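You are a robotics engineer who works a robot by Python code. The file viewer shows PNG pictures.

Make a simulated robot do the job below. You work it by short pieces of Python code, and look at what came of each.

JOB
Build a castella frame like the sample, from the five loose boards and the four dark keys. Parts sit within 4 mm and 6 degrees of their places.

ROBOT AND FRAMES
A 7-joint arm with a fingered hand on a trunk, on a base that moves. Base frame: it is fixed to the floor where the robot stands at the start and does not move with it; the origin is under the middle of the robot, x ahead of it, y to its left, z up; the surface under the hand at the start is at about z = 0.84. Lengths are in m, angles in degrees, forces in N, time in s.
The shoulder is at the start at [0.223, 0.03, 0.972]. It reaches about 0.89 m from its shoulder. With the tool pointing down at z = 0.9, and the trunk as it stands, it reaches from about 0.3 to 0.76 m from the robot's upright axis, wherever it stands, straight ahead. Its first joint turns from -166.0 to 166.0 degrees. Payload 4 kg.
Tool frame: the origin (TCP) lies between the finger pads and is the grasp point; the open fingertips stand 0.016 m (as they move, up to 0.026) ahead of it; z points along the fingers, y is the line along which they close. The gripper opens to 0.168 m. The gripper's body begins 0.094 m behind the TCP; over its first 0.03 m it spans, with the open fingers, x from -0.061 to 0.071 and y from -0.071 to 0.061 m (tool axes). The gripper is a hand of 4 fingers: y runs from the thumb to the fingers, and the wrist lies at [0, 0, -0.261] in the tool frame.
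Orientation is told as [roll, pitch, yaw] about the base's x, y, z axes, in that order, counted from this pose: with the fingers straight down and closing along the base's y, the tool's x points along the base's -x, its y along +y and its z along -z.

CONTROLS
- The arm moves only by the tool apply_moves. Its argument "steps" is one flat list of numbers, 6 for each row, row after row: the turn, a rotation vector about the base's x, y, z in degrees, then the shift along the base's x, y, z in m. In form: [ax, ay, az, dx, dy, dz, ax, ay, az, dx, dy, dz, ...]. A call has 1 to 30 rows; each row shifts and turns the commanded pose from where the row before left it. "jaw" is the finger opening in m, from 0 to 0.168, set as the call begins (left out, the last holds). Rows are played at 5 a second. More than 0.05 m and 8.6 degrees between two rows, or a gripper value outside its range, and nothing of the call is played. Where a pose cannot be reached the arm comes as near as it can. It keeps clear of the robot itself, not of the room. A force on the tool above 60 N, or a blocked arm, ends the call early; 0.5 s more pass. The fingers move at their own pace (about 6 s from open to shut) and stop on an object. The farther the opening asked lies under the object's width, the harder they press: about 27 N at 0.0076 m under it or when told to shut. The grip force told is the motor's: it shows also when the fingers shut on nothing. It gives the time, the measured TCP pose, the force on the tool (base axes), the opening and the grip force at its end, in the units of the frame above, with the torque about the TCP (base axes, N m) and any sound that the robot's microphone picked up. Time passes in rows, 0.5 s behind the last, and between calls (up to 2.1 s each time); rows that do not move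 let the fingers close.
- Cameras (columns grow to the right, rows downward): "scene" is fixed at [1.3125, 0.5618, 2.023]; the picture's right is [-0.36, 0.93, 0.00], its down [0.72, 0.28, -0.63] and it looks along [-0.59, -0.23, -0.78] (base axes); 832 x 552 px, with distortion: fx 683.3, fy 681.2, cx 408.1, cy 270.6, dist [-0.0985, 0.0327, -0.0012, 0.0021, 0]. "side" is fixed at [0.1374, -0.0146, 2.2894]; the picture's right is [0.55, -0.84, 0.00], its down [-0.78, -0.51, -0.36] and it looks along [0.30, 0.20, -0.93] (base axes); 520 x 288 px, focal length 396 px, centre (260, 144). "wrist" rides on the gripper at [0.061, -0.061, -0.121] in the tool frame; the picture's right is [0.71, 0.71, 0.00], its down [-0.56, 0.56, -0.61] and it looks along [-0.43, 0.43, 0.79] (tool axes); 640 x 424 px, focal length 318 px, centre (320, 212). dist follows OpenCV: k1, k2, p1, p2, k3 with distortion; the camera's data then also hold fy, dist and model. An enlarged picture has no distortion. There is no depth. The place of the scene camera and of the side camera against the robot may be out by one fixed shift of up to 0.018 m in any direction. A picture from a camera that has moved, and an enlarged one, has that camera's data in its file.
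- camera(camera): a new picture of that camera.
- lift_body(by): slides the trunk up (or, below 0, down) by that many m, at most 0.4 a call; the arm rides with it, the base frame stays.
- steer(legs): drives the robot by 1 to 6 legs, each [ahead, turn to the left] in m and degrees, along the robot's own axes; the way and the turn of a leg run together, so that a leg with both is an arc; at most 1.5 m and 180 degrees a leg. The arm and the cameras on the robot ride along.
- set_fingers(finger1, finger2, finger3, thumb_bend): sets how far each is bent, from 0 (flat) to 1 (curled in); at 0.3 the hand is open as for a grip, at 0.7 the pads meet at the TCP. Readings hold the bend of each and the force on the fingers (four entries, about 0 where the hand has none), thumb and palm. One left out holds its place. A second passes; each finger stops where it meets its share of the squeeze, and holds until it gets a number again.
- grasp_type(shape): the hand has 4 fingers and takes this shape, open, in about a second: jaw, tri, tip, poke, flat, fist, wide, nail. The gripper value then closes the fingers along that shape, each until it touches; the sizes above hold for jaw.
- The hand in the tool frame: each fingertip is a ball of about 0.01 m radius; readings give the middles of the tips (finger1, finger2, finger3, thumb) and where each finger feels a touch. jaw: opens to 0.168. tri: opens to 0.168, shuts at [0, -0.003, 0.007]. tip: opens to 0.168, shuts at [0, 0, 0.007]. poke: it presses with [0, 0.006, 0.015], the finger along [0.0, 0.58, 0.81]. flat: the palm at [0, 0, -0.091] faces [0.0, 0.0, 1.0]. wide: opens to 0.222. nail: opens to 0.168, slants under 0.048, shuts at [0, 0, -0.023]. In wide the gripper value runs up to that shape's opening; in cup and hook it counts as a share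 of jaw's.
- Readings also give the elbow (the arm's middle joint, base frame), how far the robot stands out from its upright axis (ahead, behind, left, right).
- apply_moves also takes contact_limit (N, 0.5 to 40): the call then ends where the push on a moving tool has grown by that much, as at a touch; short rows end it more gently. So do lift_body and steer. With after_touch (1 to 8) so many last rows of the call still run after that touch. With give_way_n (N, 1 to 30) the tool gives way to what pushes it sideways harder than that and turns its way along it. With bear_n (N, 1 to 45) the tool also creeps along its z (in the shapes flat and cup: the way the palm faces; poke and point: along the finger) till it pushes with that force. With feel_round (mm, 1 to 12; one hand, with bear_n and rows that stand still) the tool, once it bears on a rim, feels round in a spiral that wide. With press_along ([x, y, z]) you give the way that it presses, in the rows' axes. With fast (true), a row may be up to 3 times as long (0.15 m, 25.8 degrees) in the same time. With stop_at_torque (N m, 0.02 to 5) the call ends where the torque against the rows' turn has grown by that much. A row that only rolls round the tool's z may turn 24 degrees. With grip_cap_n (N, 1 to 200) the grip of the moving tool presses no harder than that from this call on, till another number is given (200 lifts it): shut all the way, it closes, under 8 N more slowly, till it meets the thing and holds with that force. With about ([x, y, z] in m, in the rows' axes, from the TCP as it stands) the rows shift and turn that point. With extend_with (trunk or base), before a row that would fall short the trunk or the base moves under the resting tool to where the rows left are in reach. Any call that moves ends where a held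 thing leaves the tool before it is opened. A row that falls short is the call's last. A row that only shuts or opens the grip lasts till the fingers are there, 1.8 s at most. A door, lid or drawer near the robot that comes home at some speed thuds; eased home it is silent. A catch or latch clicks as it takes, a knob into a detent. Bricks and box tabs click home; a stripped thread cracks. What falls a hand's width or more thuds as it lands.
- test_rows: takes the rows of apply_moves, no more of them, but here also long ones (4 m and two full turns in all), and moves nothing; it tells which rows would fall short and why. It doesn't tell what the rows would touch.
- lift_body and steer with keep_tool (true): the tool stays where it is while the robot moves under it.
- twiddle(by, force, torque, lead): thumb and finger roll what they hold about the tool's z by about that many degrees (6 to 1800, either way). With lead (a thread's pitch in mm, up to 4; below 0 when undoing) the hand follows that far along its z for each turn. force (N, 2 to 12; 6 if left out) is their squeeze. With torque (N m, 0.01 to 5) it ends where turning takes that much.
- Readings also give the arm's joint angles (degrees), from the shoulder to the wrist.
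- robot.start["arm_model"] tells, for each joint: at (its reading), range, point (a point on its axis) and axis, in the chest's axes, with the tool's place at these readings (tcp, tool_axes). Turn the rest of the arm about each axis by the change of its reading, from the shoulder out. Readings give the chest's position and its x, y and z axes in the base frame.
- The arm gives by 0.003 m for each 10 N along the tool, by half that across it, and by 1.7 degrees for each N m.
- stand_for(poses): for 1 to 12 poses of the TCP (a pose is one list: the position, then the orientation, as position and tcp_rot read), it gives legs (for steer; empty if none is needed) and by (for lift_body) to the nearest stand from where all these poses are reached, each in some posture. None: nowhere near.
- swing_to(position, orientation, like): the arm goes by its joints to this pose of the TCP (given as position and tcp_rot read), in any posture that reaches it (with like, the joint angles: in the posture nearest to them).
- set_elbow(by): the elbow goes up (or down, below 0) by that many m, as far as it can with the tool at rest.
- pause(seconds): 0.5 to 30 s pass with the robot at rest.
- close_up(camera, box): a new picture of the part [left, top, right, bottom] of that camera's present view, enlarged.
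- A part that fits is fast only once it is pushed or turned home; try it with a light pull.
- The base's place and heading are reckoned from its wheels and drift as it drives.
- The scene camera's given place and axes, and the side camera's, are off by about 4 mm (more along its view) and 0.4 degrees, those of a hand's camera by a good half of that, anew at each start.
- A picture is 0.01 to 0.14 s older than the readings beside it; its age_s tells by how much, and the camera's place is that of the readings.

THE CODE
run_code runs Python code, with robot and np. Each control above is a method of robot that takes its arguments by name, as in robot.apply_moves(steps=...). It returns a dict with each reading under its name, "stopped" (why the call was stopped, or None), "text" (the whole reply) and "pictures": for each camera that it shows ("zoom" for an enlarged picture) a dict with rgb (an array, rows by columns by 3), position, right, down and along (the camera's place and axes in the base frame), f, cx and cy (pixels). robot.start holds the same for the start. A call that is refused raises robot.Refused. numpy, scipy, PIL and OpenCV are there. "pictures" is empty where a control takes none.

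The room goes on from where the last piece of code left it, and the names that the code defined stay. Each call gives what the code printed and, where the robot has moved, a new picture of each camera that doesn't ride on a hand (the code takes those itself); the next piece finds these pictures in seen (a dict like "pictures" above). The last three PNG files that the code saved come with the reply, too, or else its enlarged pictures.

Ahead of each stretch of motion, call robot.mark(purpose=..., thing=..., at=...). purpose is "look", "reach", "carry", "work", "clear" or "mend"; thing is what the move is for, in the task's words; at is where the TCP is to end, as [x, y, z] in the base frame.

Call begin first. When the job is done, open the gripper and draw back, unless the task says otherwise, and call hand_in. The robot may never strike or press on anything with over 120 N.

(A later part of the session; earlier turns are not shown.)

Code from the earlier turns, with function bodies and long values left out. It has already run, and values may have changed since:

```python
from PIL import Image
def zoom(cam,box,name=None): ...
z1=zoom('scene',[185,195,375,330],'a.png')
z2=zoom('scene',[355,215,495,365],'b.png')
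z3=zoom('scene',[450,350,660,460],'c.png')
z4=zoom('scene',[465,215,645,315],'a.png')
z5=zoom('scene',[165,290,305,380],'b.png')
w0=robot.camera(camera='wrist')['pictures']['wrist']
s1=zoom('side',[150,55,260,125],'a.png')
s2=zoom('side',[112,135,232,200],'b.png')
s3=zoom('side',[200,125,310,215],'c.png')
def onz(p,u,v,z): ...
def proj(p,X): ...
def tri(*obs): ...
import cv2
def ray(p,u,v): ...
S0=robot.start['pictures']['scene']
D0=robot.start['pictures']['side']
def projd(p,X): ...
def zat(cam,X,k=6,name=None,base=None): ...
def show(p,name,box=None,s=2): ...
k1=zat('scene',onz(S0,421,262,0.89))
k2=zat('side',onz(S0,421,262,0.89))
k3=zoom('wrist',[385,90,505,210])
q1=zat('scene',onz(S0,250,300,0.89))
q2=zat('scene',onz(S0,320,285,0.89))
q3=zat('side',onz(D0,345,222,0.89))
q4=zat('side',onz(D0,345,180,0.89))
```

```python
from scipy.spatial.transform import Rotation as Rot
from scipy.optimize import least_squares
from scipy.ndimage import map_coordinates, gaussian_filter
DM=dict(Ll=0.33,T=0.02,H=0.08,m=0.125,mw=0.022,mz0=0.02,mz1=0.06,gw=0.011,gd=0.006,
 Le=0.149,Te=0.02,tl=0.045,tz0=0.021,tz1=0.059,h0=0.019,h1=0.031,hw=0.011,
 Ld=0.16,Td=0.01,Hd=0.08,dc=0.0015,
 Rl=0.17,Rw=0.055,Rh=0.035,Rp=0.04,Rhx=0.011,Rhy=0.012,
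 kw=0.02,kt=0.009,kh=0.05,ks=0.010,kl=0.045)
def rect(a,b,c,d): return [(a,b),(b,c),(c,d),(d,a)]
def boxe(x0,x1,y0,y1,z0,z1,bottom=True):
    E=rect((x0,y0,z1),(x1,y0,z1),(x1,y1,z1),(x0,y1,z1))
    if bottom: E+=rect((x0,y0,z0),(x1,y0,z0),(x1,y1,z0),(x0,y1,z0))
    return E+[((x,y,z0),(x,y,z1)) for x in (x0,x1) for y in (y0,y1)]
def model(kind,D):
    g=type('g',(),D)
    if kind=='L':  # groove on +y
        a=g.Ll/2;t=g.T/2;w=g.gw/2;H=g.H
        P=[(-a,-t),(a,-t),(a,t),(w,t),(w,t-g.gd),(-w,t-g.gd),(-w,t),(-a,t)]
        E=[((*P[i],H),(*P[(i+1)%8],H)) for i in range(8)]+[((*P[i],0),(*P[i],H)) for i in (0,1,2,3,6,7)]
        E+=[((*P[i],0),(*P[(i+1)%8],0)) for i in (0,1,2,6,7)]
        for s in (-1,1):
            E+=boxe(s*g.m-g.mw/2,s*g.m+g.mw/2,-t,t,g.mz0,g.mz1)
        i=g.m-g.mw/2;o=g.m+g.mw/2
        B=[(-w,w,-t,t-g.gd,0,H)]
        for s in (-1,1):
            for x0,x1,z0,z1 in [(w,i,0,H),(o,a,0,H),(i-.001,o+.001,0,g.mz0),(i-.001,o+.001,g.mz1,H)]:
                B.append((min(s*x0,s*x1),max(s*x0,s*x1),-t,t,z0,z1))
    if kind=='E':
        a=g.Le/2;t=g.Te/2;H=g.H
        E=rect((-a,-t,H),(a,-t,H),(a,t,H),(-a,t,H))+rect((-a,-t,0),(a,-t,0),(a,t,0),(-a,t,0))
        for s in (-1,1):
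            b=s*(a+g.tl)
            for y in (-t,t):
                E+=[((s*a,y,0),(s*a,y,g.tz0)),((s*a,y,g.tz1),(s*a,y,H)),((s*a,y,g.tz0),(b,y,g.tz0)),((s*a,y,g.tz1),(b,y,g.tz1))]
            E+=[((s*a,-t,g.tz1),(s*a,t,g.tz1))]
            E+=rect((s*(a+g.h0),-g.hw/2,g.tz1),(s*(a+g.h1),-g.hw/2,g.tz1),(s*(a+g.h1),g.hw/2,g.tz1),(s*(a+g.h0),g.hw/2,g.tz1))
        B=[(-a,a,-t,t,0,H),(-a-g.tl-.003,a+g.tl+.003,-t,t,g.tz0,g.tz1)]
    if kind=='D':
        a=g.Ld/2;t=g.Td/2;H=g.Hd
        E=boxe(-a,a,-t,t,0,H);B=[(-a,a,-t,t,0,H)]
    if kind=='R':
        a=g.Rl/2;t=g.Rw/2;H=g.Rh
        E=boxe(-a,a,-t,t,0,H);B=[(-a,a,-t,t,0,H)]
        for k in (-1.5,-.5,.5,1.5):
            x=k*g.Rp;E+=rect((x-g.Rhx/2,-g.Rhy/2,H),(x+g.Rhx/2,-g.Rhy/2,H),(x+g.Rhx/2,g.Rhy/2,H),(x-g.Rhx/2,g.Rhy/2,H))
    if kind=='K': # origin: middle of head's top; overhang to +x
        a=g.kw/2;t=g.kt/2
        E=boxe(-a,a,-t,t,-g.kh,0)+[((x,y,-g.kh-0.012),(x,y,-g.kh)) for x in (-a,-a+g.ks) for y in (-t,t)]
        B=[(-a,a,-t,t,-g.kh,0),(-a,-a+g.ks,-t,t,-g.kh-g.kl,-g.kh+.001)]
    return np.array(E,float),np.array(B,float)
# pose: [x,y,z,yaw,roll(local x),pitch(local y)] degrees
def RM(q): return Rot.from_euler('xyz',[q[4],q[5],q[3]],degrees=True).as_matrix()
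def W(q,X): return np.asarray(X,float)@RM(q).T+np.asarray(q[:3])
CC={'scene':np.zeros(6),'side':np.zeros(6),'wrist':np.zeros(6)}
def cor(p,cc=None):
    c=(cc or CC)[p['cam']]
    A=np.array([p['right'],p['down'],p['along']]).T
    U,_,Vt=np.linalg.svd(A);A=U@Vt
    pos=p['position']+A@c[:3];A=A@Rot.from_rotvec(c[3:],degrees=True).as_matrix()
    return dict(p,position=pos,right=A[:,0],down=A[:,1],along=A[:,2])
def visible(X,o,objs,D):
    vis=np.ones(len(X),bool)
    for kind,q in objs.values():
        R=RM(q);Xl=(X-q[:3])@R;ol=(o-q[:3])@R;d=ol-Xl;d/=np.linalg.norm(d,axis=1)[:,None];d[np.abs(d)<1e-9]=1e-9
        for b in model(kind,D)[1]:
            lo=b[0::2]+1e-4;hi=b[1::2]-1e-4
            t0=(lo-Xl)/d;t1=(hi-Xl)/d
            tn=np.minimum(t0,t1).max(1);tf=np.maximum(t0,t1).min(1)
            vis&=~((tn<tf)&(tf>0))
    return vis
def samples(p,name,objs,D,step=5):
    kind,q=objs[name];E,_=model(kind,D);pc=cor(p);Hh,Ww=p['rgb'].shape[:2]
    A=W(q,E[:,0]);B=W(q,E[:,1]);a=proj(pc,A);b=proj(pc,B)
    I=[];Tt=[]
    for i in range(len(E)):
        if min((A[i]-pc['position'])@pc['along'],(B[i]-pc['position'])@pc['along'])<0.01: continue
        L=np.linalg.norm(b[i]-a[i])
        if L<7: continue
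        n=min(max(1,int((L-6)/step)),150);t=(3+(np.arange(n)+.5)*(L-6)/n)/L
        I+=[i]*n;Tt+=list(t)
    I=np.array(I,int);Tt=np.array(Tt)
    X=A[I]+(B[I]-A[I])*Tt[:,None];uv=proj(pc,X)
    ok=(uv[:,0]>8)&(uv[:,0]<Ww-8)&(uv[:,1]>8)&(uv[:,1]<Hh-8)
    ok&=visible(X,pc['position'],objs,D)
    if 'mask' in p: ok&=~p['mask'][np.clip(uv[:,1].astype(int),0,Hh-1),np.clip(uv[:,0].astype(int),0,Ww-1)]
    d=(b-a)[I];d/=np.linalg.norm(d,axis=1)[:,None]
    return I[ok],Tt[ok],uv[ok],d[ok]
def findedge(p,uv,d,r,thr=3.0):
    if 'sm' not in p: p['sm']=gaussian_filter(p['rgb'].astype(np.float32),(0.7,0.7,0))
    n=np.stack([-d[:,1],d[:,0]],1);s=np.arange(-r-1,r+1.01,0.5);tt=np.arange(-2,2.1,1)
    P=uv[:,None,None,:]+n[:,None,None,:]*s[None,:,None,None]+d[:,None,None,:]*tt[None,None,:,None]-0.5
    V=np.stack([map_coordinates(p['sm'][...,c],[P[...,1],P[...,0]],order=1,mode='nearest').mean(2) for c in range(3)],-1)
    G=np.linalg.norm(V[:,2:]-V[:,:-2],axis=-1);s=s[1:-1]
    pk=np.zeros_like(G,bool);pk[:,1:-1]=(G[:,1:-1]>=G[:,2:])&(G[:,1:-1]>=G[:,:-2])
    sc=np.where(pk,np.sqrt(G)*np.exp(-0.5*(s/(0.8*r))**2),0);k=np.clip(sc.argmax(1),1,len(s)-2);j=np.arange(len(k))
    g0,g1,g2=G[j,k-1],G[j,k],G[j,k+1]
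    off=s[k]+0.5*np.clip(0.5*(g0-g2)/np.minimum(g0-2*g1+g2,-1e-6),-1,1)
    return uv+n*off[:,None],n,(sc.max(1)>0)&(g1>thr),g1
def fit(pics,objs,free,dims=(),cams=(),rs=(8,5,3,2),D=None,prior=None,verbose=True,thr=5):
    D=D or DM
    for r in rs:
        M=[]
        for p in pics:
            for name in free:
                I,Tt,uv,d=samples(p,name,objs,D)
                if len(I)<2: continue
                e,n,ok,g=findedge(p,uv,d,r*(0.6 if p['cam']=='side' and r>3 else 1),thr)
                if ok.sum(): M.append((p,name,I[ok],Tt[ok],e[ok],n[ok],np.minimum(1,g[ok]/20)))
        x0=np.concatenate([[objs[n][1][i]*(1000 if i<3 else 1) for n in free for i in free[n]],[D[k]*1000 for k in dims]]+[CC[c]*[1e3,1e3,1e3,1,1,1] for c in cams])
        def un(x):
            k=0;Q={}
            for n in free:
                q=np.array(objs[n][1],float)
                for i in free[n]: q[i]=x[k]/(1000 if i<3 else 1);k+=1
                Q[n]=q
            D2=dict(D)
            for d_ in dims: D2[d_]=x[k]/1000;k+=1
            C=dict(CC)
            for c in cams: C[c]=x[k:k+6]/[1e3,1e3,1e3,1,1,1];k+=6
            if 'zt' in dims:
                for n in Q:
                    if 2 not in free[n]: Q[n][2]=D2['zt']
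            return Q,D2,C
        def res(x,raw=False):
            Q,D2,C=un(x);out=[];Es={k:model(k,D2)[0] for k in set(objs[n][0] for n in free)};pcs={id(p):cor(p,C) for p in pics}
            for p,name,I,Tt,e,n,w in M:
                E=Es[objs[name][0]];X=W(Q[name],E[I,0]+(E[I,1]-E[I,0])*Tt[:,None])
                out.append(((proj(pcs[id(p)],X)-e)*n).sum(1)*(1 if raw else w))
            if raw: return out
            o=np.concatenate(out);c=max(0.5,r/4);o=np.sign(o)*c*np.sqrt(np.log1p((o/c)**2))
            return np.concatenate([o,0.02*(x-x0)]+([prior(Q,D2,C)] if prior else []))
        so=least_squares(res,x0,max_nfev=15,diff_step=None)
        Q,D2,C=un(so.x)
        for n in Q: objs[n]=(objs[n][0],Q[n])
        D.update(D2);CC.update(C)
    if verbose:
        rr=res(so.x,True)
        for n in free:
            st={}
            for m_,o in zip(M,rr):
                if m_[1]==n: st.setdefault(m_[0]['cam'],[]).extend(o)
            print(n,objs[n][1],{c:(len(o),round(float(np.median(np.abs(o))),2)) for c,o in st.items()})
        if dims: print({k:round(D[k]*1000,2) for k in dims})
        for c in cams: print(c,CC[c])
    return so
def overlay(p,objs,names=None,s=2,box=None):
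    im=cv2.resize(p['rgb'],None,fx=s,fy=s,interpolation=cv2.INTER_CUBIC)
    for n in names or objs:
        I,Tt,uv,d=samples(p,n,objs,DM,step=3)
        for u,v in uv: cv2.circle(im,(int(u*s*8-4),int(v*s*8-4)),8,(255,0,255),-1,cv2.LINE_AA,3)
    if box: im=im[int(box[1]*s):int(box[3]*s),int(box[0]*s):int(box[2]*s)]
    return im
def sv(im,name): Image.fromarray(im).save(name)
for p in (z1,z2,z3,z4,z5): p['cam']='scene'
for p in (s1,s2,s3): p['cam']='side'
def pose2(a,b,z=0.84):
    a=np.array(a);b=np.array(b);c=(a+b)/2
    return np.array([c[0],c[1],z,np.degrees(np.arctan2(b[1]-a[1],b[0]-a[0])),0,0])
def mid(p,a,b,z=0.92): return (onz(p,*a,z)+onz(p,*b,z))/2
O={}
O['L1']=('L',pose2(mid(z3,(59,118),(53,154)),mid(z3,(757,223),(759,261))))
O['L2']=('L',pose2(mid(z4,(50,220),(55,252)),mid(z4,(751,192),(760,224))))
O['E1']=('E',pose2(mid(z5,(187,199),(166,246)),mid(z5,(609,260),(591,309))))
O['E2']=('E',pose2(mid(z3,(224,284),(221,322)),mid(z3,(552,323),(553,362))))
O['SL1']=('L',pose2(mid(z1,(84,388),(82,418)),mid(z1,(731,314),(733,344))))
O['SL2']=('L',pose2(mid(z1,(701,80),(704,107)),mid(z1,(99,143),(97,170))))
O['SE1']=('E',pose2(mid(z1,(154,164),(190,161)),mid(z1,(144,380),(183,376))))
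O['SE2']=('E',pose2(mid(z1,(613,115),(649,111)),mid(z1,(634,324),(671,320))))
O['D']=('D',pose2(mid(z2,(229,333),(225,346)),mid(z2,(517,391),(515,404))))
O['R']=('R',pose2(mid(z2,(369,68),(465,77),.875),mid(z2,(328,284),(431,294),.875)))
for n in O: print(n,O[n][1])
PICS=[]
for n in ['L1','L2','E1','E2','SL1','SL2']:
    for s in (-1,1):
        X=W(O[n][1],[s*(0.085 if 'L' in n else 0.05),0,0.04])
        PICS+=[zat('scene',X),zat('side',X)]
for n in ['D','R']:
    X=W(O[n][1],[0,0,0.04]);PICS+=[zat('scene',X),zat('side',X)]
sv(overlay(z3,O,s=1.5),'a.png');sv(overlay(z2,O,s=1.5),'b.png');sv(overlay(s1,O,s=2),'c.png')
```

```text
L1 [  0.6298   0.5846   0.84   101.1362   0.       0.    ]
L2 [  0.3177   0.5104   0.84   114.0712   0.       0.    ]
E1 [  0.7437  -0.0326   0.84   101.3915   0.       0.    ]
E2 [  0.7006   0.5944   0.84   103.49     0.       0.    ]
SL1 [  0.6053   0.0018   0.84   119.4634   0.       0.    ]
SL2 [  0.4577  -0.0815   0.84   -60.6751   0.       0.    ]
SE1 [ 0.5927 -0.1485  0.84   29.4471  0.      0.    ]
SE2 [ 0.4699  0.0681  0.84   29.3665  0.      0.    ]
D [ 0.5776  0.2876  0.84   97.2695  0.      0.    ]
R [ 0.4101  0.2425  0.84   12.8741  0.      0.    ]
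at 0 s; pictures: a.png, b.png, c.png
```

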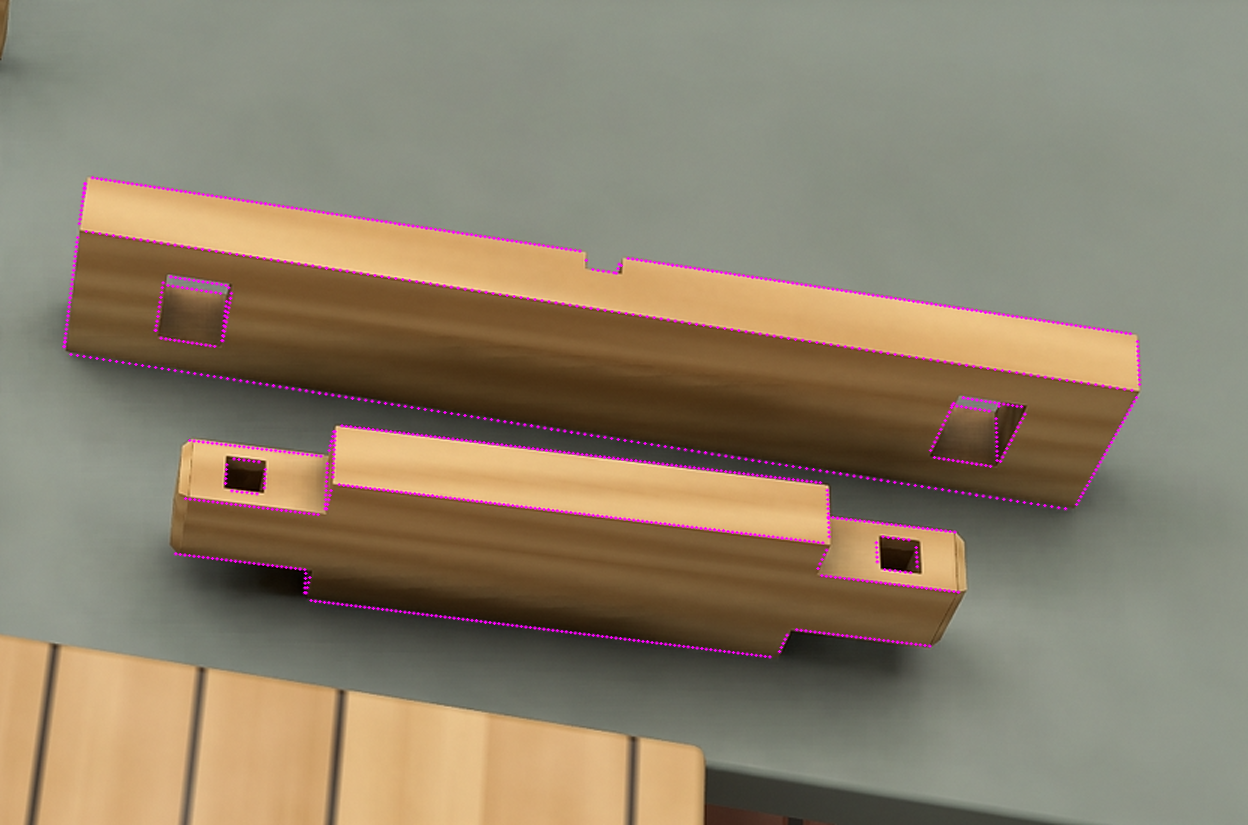

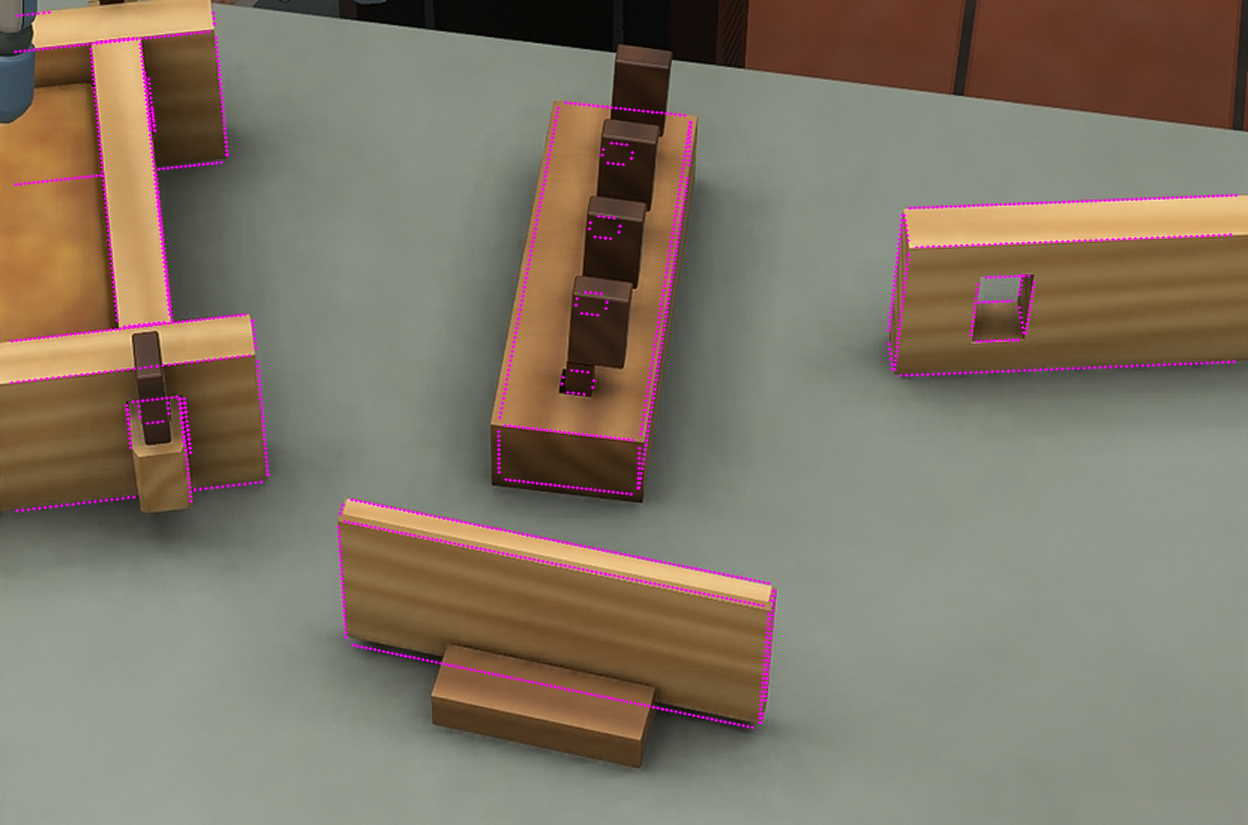

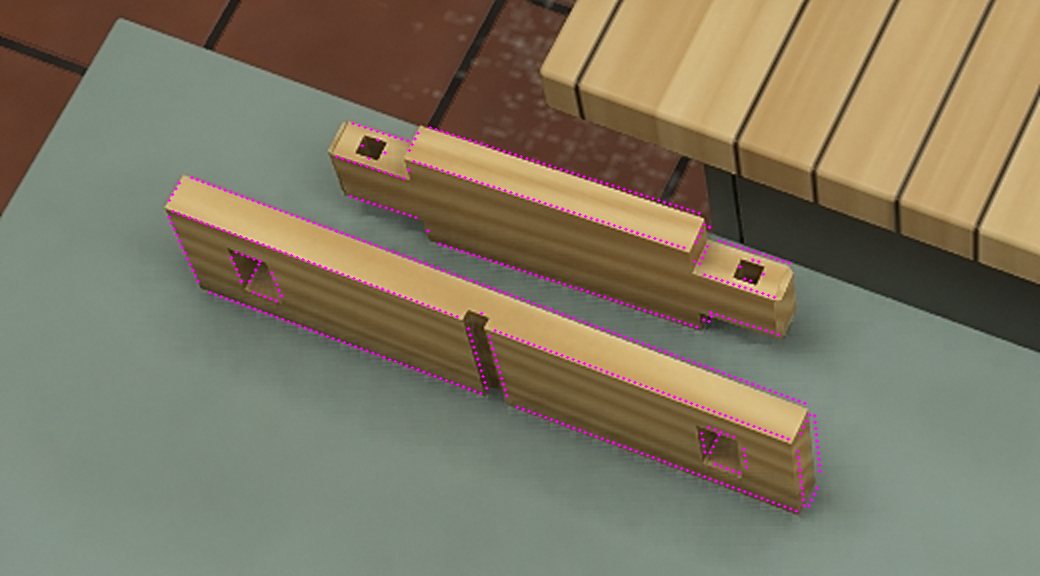

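```python
import time
DM['zt']=0.84;DM['Rw']=0.06;DM['Rh']=0.04
O['R']=('R',pose2(mid(z2,(369,68),(465,77),.88),mid(z2,(328,284),(431,294),.88)))
for i,(u,v) in enumerate([(424,110),(396,272),(365,442),(333,616)]):
    X=onz(k1,250+u/2,v/2,0.945);O['K%d'%i]=('K',np.array([*X,102.9,0,0]))
for (u,v),(a,b) in zip([(424,110),(396,272),(365,442),(333,616)],[(231,657),(309,472),(385,287),(459,108)]):
    print(tri((k1,250+u/2,v/2),(k2,120+a/3,b/3)))
def pri(Q,D,C):
    return np.concatenate([C['scene']/[.004,.004,.008,.4,.4,.4],C['side']/[.004,.004,.008,.4,.4,.4],[(D['zt']-0.84)/0.001,(D['m']-0.125)/0.0001]])*3
t=time.time()
fr={n:[0,1,3] for n in ['L1','L2','E1','E2','SL1','SL2','SE1']}
fit(PICS,O,fr,dims=['zt'],cams=['side'],rs=(10,7),prior=pri)
fit(PICS,O,fr,dims=['zt','Ll','T','H','m','mw','mz0','mz1','gw','gd','Le','Te','tz0','tz1','h0','h1','hw'],cams=['scene','side'],rs=(4,2.5,2),prior=pri)
print(time.time()-t)
```

```text
(array([0.353 , 0.2413, 0.9399]), [0.0017, 0.0017])
(array([0.3916, 0.2498, 0.9396]), [0.0014, 0.0014])
(array([0.431 , 0.2585, 0.9393]), [0.0015, 0.0015])
(array([0.4698, 0.2671, 0.9391]), [0.0016, 0.0016])
L1 [  0.6279   0.5849   0.8372 101.1121   0.       0.    ] {'scene': (1567, 0.62), 'side': (1049, 0.34)}
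L2 [  0.3156   0.5102   0.8372 114.0466   0.       0.    ] {'scene': (1016, 0.48), 'side': (608, 0.51)}
E1 [  0.7422  -0.0342   0.8372 101.3336   0.       0.    ] {'scene': (1216, 0.7), 'side': (603, 0.36)}
E2 [  0.6992   0.5948   0.8372 103.3358   0.       0.    ] {'scene': (1508, 0.7), 'side': (719, 0.32)}
SL1 [  0.6036   0.0003   0.8372 119.4942   0.       0.    ] {'scene': (1266, 0.49), 'side': (517, 0.34)}
SL2 [  0.4551  -0.0834   0.8372 -60.4773   0.       0.    ] {'scene': (831, 0.35), 'side': (443, 0.22)}
SE1 [ 0.5911 -0.1504  0.8372 29.4183  0.      0.    ] {'scene': (402, 0.44), 'side': (187, 0.55)}
{'zt': np.float64(837.25)}
side [ 0.0022  0.0086 -0.0065  0.2587  0.0035 -0.3825]
L1 [  0.6346   0.587    0.8398 100.7864   0.       0.    ] {'scene': (1566, 0.09), 'side': (1046, 0.05)}
L2 [  0.3232   0.5142   0.8398 113.6684   0.       0.    ] {'scene': (1009, 0.1), 'side': (607, 0.05)}
E1 [  0.7453  -0.0323   0.8398 100.9917   0.       0.    ] {'scene': (1203, 0.16), 'side': (609, 0.07)}
E2 [  0.7057   0.5967   0.8398 103.0158   0.       0.    ] {'scene': (1501, 0.09), 'side': (719, 0.08)}
SL1 [  0.6072   0.003    0.8398 119.13     0.       0.    ] {'scene': (1252, 0.11), 'side': (479, 0.13)}
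SL2 [  0.4587  -0.0797   0.8398 -60.8733   0.       0.    ] {'scene': (746, 0.09), 'side': (423, 0.09)}
SE1 [ 0.5934 -0.1478  0.8398 29.1279  0.      0.    ] {'scene': (396, 0.1), 'side': (186, 0.14)}
{'zt': np.float64(839.81), 'Ll': np.float64(329.81), 'T': np.float64(19.84), 'H': np.float64(79.63), 'm': np.float64(124.98), 'mw': np.float64(20.97), 'mz0': np.float64(19.35), 'mz1': np.float64(60.43), 'gw': np.float64(11.45), 'gd': np.float64(6.03), 'Le': np.float64(149.39), 'Te': np.float64(19.81), 'tz0': np.float64(19.94), 'tz1': np.float64(59.67), 'h0': np.float64(19.23), 'h1': np.float64(31.58), 'hw': np.float64(11.11)}
scene [ 0.001  -0.0016 -0.0036 -0.2025  0.0145  0.3121]
side [ 0.0011 -0.0009 -0.0042  0.135   0.0757 -0.0469]
15.24638319015503
at 0 s; pictures: none, as the robot has not moved
```

```python
def shiftq(q):
    q=q.copy(); return q
k1['cam']='scene';k2['cam']='side'
for i,((u,v),(a,b)) in enumerate(zip([(424,110),(396,272),(365,442),(333,616)],[(231,657),(309,472),(385,287),(459,108)])):
    X,e=tri((cor(k1),250+u/2,v/2),(cor(k2),120+a/3,b/3));print(X,e)
    O['K%d'%i]=('K',np.array([*X,102.5,0,0]))
O['R']=('R',pose2(mid(cor(z2),(369,68),(465,77),.88),mid(cor(z2),(328,284),(431,294),.88),DM['zt']))
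O['D']=('D',pose2(mid(cor(z2),(229,333),(225,346)),mid(cor(z2),(517,391),(515,404)),DM['zt']))
O['SE2']=('E',pose2(mid(cor(z1),(613,115),(649,111)),mid(cor(z1),(634,324),(671,320)),DM['zt']))
DM['kh']=0.044;DM['kt']=0.01;DM['kw']=0.021
fit([k1,k2]+PICS[-2:],O,{'R':[0,1,3]},dims=['Rl','Rw','Rh','Rp','Rhx','Rhy'],rs=(6,4,2))
fit([k1,k2]+PICS[-2:],O,{'K%d'%i:[0,1,2,3,4,5] for i in range(4)},dims=['kw','kt','kh','ks'],rs=(5,3,2))
fit(PICS,O,{'SE2':[0,1,3]})
sv(overlay(k1,O,s=2.2,box=(250,0,600,550)),'a.png');sv(overlay(k2,O,s=3,box=(120,0,400,288)),'b.png')
show(PICS[-4],'c.png',(130,100,700,450),2.4)
```

```text
[0.3569 0.2429 0.9389] [0.0002, 0.0002]
[0.3958 0.2514 0.9388] [0.0003, 0.0003]
[0.4353 0.2601 0.9389] [0.0002, 0.0002]
[0.4742 0.2685 0.9389] [0.0, 0.0]
R [ 0.4177  0.2464  0.8398 12.3299  0.      0.    ] {'scene': (673, 0.13), 'side': (403, 0.07)}
{'Rl': np.float64(169.72), 'Rw': np.float64(59.73), 'Rh': np.float64(39.6), 'Rp': np.float64(39.95), 'Rhx': np.float64(12.21), 'Rhy': np.float64(12.2)}
K0 [  0.3573   0.2432   0.9391 103.5101   0.7954   2.7635] {'scene': (126, 0.22), 'side': (48, 0.25)}
K1 [  0.3964   0.2517   0.9391 103.5401   0.5558   2.6034] {'scene': (132, 0.19), 'side': (49, 0.19)}
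K2 [  0.4354   0.2602   0.9391 103.2178   0.4164   2.5853] {'scene': (134, 0.22), 'side': (55, 0.17)}
K3 [  0.4744   0.2688   0.9391 103.2766   0.3497   2.5461] {'scene': (168, 0.23), 'side': (53, 0.22)}
{'kw': np.float64(21.88), 'kt': np.float64(9.33), 'kh': np.float64(41.39), 'ks': np.float64(11.22)}
SE2 [ 0.4717  0.0706  0.8398 29.1578  0.      0.    ] {'scene': (390, 0.25), 'side': (114, 0.63)}
at 0 s; pictures: a.png, b.png, c.png
```

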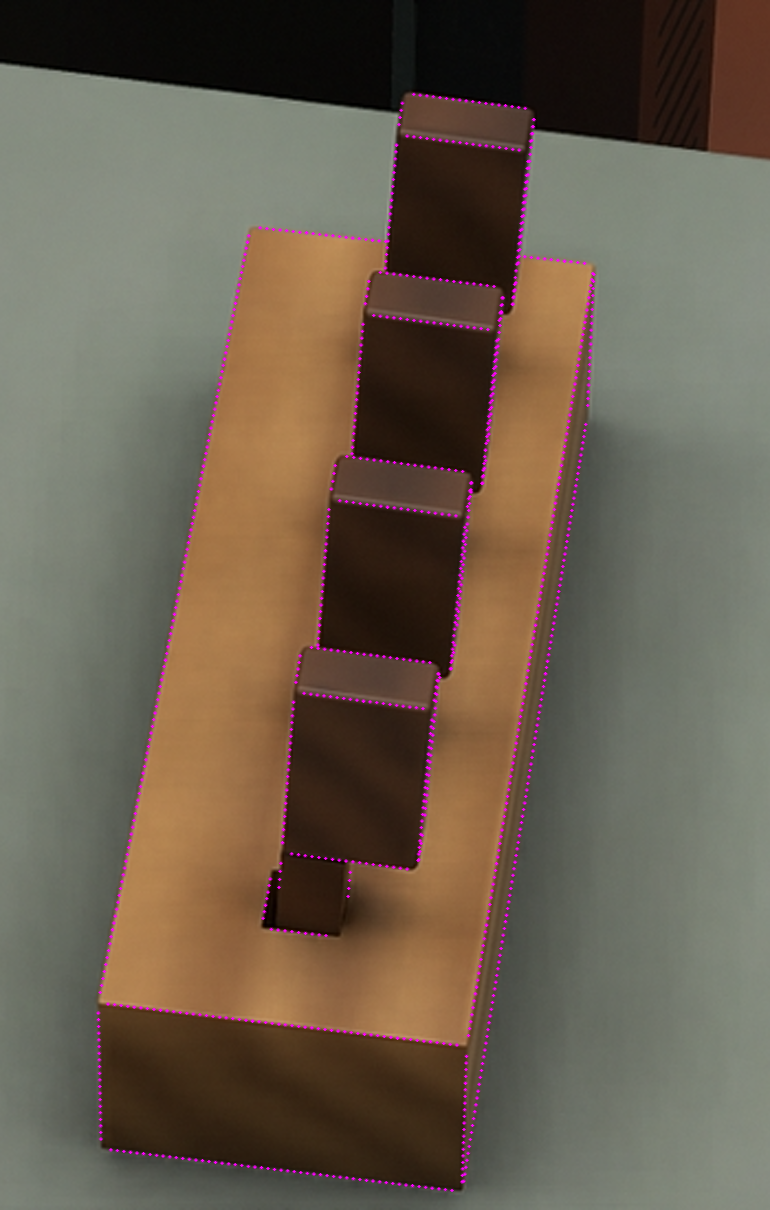

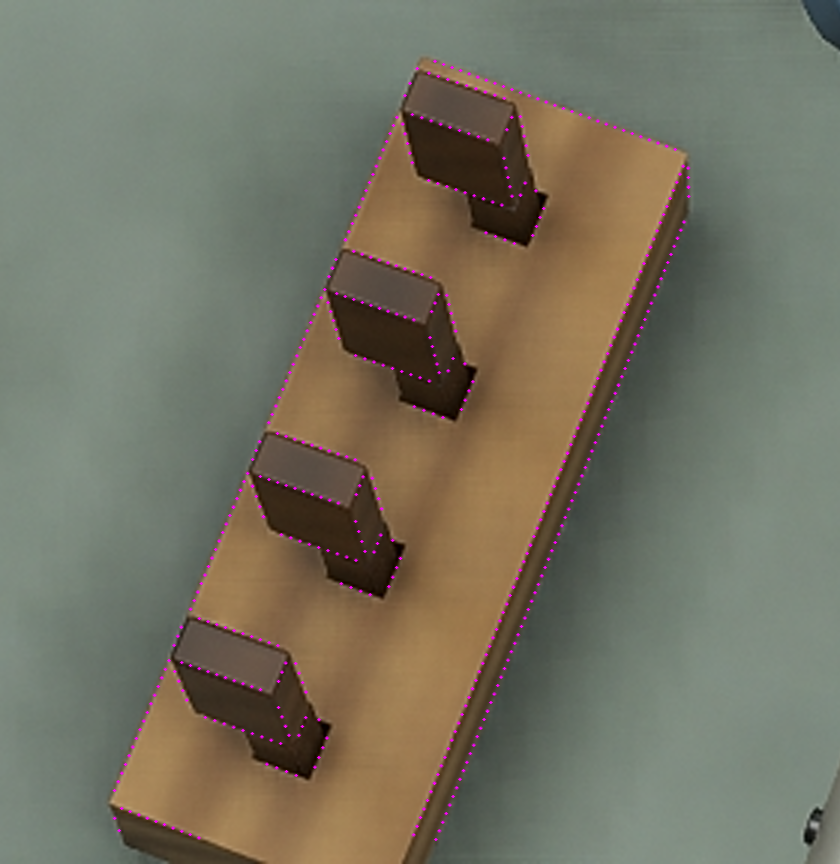

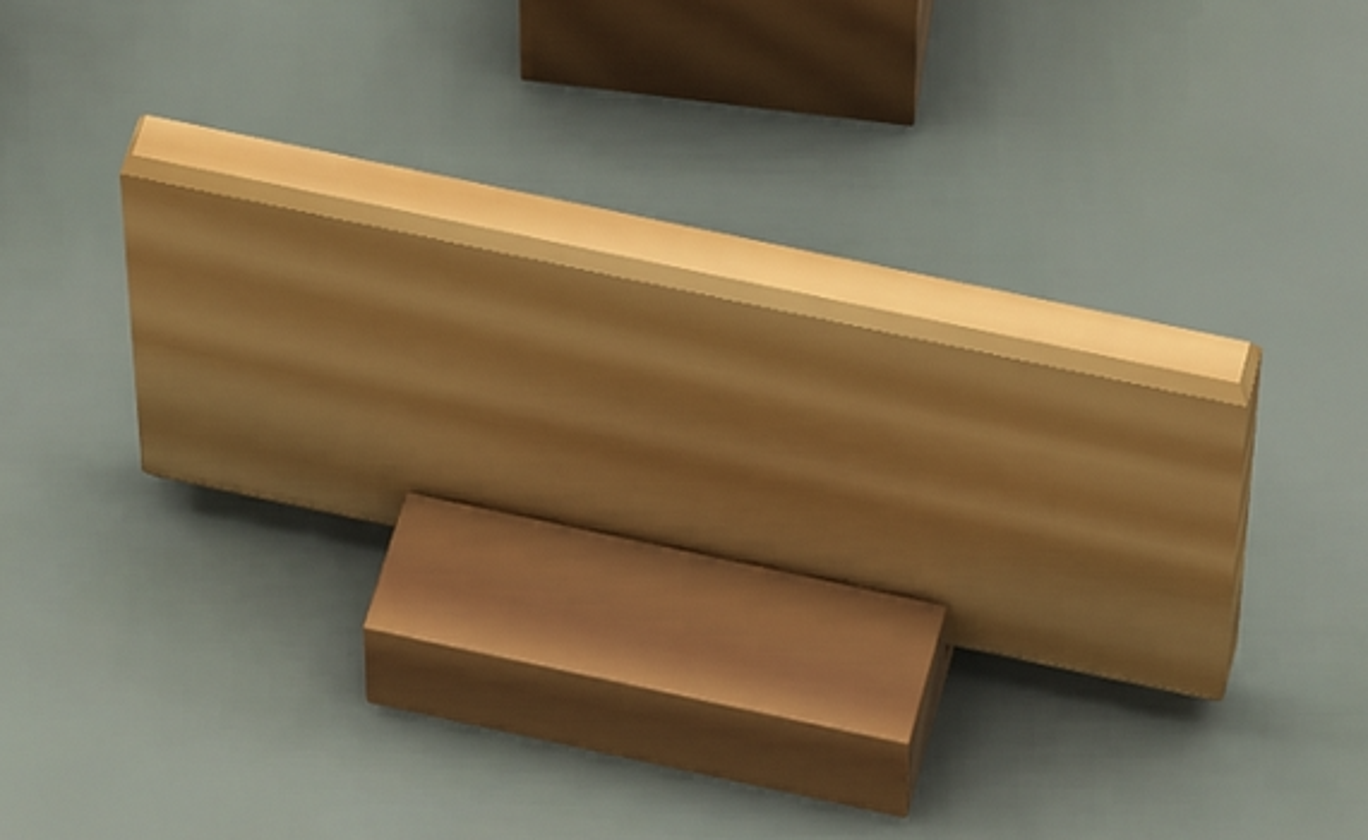

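```python
_model=model
DM.update(dc=0.0015,dcz=0.003,dcx=0.0015)
def model(kind,D):
    if kind=='D':
        g=type('g',(),D);a=g.Ld/2;t=g.Td/2;H=g.Hd
        E=boxe(-a,a,-t,t,g.dcz,H-g.dcz,bottom=False)
        for y in (-t,t):
            E+=[((-a,y,g.dcz),(-0.045,y,g.dcz)),((0.045,y,g.dcz),(a,y,g.dcz))]
        a2=a-g.dcx;t2=t-g.dc
        E+=rect((-a2,-t2,H),(a2,-t2,H),(a2,t2,H),(-a2,t2,H))
        return np.array(E,float),np.array([(-a,a,-t,t,g.dcz,H-g.dcz),(-a2,a2,-t2,t2,0,H)])
    return _model(kind,D)
fit(PICS[-4:-2],O,{'D':[0,1,2,3]},dims=['Ld','Td','Hd','dc','dcz','dcx'],rs=(6,4,2))
def wzooms(boxes):
    out=[]
    for b in boxes:
        p=zoom('wrist',b);p['cam']='wrist';out.append(p)
    return out
def handmask(p):
    # pixels that are not near wood
    a=cv2.GaussianBlur(p['rgb'],(0,0),1.5).astype(float)
    wood=(a[...,0]>a[...,2]*1.3+3)
    p['mask']=~(cv2.dilate(wood.astype(np.uint8),np.ones((25,25),np.uint8))>0)
w0['cam']='wrist'
WZ=wzooms([[145,0,345,132],[230,80,390,186],[310,130,470,236],[310,170,470,276],[380,60,520,200],[120,130,240,210],[350,260,450,326]])
for p in [w0]+WZ: handmask(p)
sv(overlay(w0,O,s=2),'a.png')
sv(overlay(PICS[-4],O,s=2.4,box=(130,100,700,450)),'b.png')
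```

```text
D [ 0.5795  0.2888  0.8227 96.5556  0.      0.    ] {'scene': (258, 0.04), 'side': (104, 0.15)}
{'Ld': np.float64(164.01), 'Td': np.float64(0.33), 'Hd': np.float64(96.07), 'dc': np.float64(-3.39), 'dcz': np.float64(10.2), 'dcx': np.float64(3.22)}
at 0 s; pictures: a.png, b.png
```

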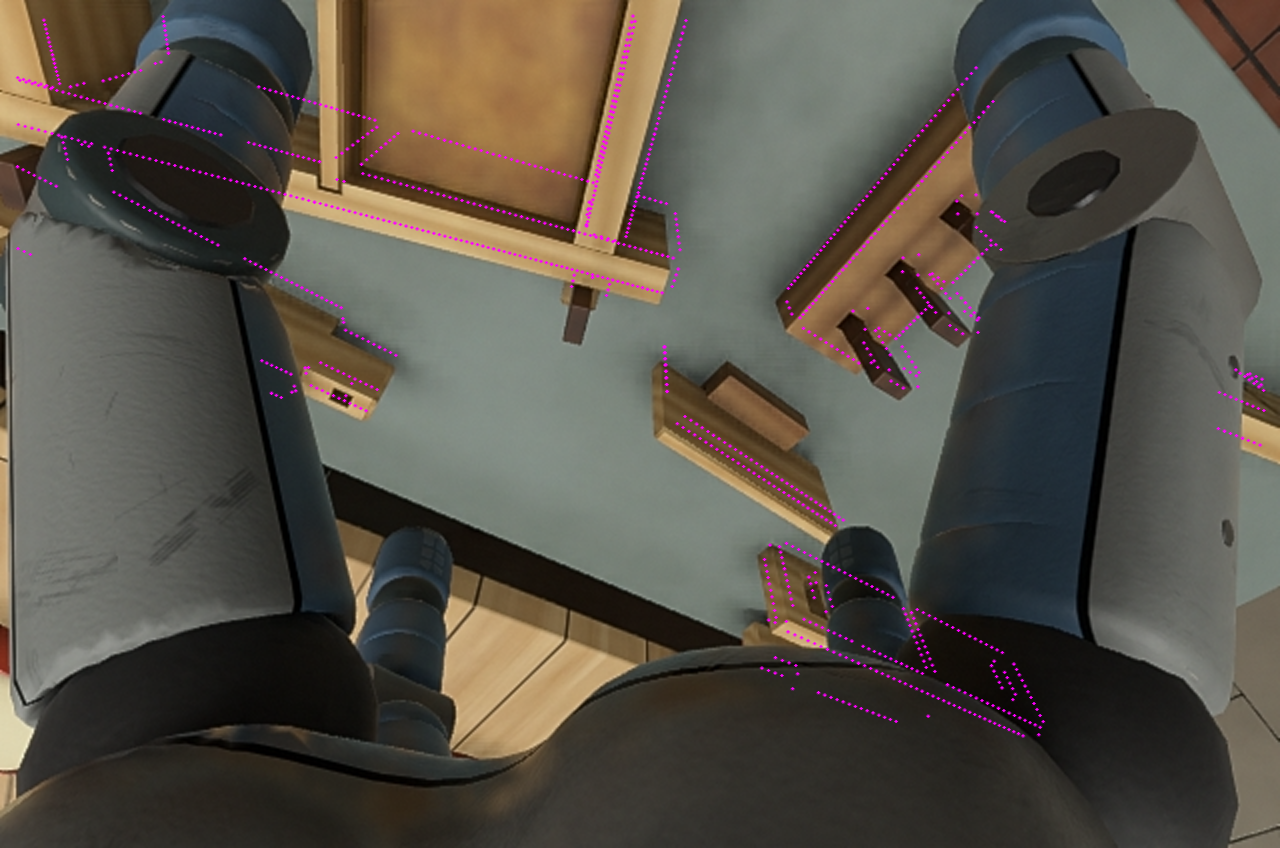

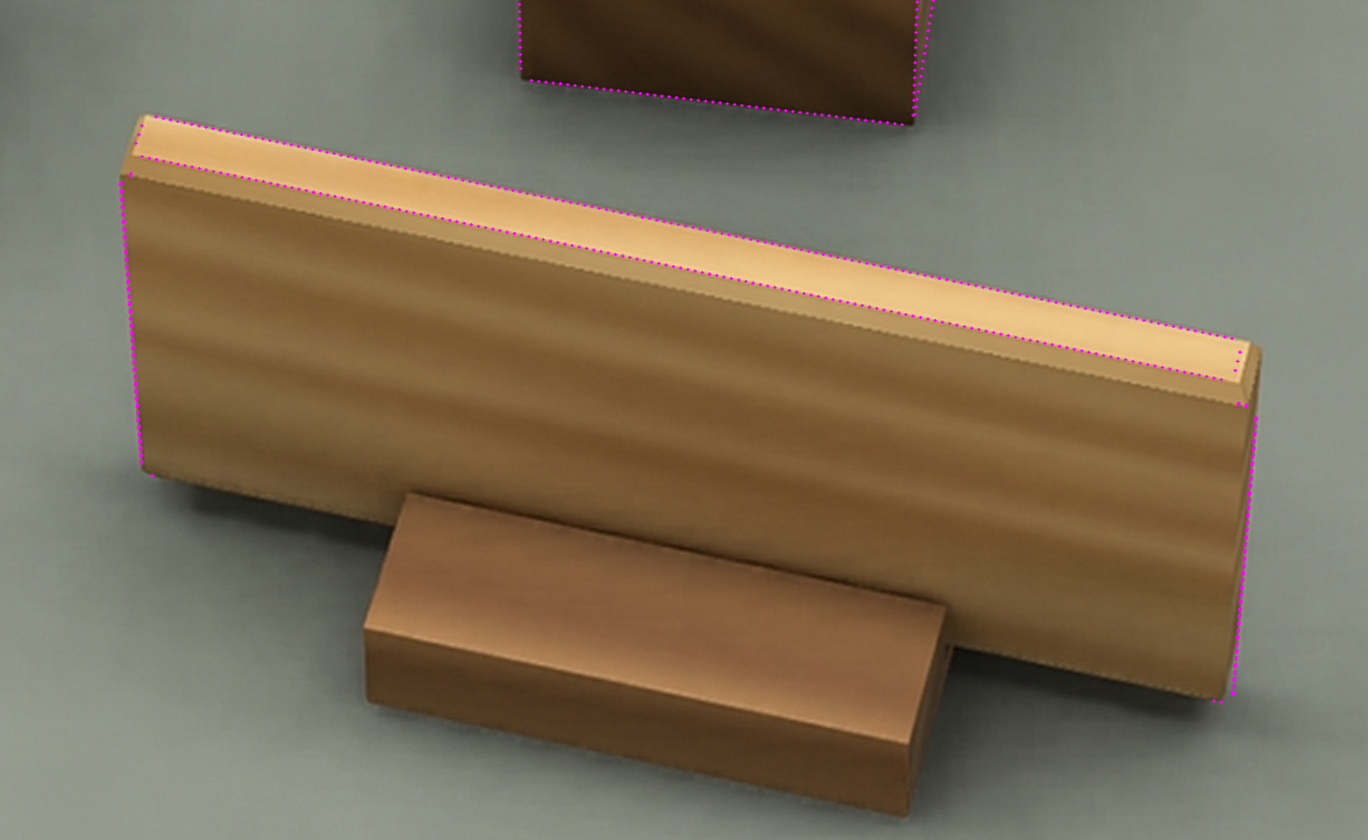

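```python
DM.update(dc=0.0015,dcz=0.003,dcx=0.0015,Ld=0.1595,Td=0.01,Hd=0.079)
O['D']=('D',np.array([0.5795,0.2888,DM['zt'],96.55,0,0]))
fit(PICS[-4:-2],O,{'D':[0,1,3]},rs=(4,))
fit(PICS[-4:-2],O,{'D':[0,1,3]},dims=['Ld','Hd','dc','dcz','dcx'],rs=(2,1.5))
def cm(p,cc): 
    C=dict(CC);C['wrist']=cc;return cor(p,C)
pts=[(W(O['SL1'][1],[.165,-.01,.0796]),(659,304)),(W(O['SL1'][1],[.165,.01,.0796]),(670,268)),(W(O['R'][1],[.085,-.03,.04]),(786,332)),
(W(O['R'][1],[.085,.03,.04]),(855,374)),(W(O['E1'][1],[.1,0,.06]),(340,397)),(W(O['L1'][1],[-.165,.01,0]),(771,544)),(W(O['SL1'][1],[0,.004,.08]),(330,190))]
so=least_squares(lambda c:np.concatenate([proj(cm(w0,c),X)-np.array(uv)/2 for X,uv in pts]+[c[3:]/0.5]),np.zeros(6))
print(so.x,so.fun)
CC['wrist']=so.x
# mask of the hand for this opening
hm=np.zeros((424,640),np.uint8)
for poly in [[(0,140),(40,130),(110,80),(135,0),(315,0),(320,80),(298,260),(270,285),(335,470),(380,520),(460,520),(465,745),(590,680),(700,640),(820,640),(815,520),(905,520),(965,260),(945,0),(1280,0),(1280,848),(0,848)],[(315,0),(630,0),(580,225),(315,160)]]:
    cv2.fillPoly(hm,[np.array(poly)//2],1)
def remask(p,base,m):
    Hh,Ww=p['rgb'].shape[:2];u,v=np.meshgrid(np.arange(Ww)+.5,np.arange(Hh)+.5)
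    U=((u-p['cx'])/p['f']*base['f']+base['cx']).astype(int);V=((v-p['cy'])/p['f']*base['f']+base['cy']).astype(int)
    p['mask']=m[np.clip(V,0,m.shape[0]-1),np.clip(U,0,m.shape[1]-1)]>0
for p in WZ: remask(p,w0,hm)
fit(WZ,O,{n:[] for n in ['SL1','SE2','R','E1','L1','D','K2','K3']},cams=['wrist'],rs=(8,5,3,2))
pc=cor(w0);print('shift',pc['position']-w0['position'])
A0=np.array([w0['right'],w0['down'],w0['along']]).T;A1=np.array([pc['right'],pc['down'],pc['along']]).T
print('rot',Rot.from_matrix(A1@A0.T).as_rotvec(degrees=True))
sv(overlay(WZ[3],O,s=2),'a.png');sv(overlay(WZ[1],O,s=2),'b.png')
# fingertips in the scene camera
def Rtool(rot): return Rot.from_euler('xyz',rot,degrees=True).as_matrix()@np.diag([-1.,1,-1])
h1=zat('scene',[0.50,0.094,1.10],k=5)
tips=np.array([[.093,0,.0068],[0,.093,.0068],[-.093,0,.0068],[0,-.093,.0068]])@Rtool([0,0,0]).T+robot.start['position']
im=cv2.resize(h1['rgb'],None,fx=1.5,fy=1.5,interpolation=cv2.INTER_CUBIC)
for X in tips:
    for sh,col in ((0,(255,0,0)),(pc['position']-w0['position'],(0,255,0))):
        u,v=proj(cor(h1),X+sh);cv2.circle(im,(int(u*1.5),int(v*1.5)),int(1.5*0.01*h1['f']/((X-h1['position'])@h1['along'])),col,1)
sv(im,'c.png')
```

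```text
D [ 0.5796  0.2883  0.8398 96.5598  0.      0.    ] {'scene': (364, 0.14), 'side': (211, 0.68)}
D [ 0.5794  0.2884  0.8398 96.5554  0.      0.    ] {'scene': (324, 0.04), 'side': (194, 0.34)}
{'Ld': np.float64(159.88), 'Hd': np.float64(78.77), 'dc': np.float64(1.44), 'dcz': np.float64(3.14), 'dcx': np.float64(1.52)}
[ 0.0051 -0.0031 -0.0016  0.1525  0.096   0.0116] [-0.1704 -0.3305  0.076   0.4423 -0.4755 -0.6093  0.7386  0.5455  0.072  -0.0966 -0.213  -0.1849 -0.0346  0.125   0.305   0.1919  0.0233]
SL1 [  0.6072   0.003    0.8398 119.13     0.       0.    ] {'wrist': (393, 0.12)}
SE2 [ 0.4717  0.0706  0.8398 29.1578  0.      0.    ] {'wrist': (201, 0.11)}
R [ 0.4177  0.2464  0.8398 12.3299  0.      0.    ] {'wrist': (437, 0.14)}
E1 [  0.7453  -0.0323   0.8398 100.9917   0.       0.    ] {'wrist': (198, 0.3)}
L1 [  0.6346   0.587    0.8398 100.7864   0.       0.    ] {'wrist': (228, 0.36)}
D [ 0.5794  0.2884  0.8398 96.5554  0.      0.    ] {'wrist': (9, 0.89)}
K2 [  0.4354   0.2602   0.9391 103.2178   0.4164   2.5853] {'wrist': (103, 0.62)}
K3 [  0.4744   0.2688   0.9391 103.2766   0.3497   2.5461] {'wrist': (219, 0.57)}
wrist [ 0.0055 -0.0048 -0.0016 -0.0082  0.002   0.0867]
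shift [-0.0073  0.0005 -0.0017]
rot [ 0.0446  0.0329 -0.0672]
at 0 s; pictures: a.png, b.png, c.png
```

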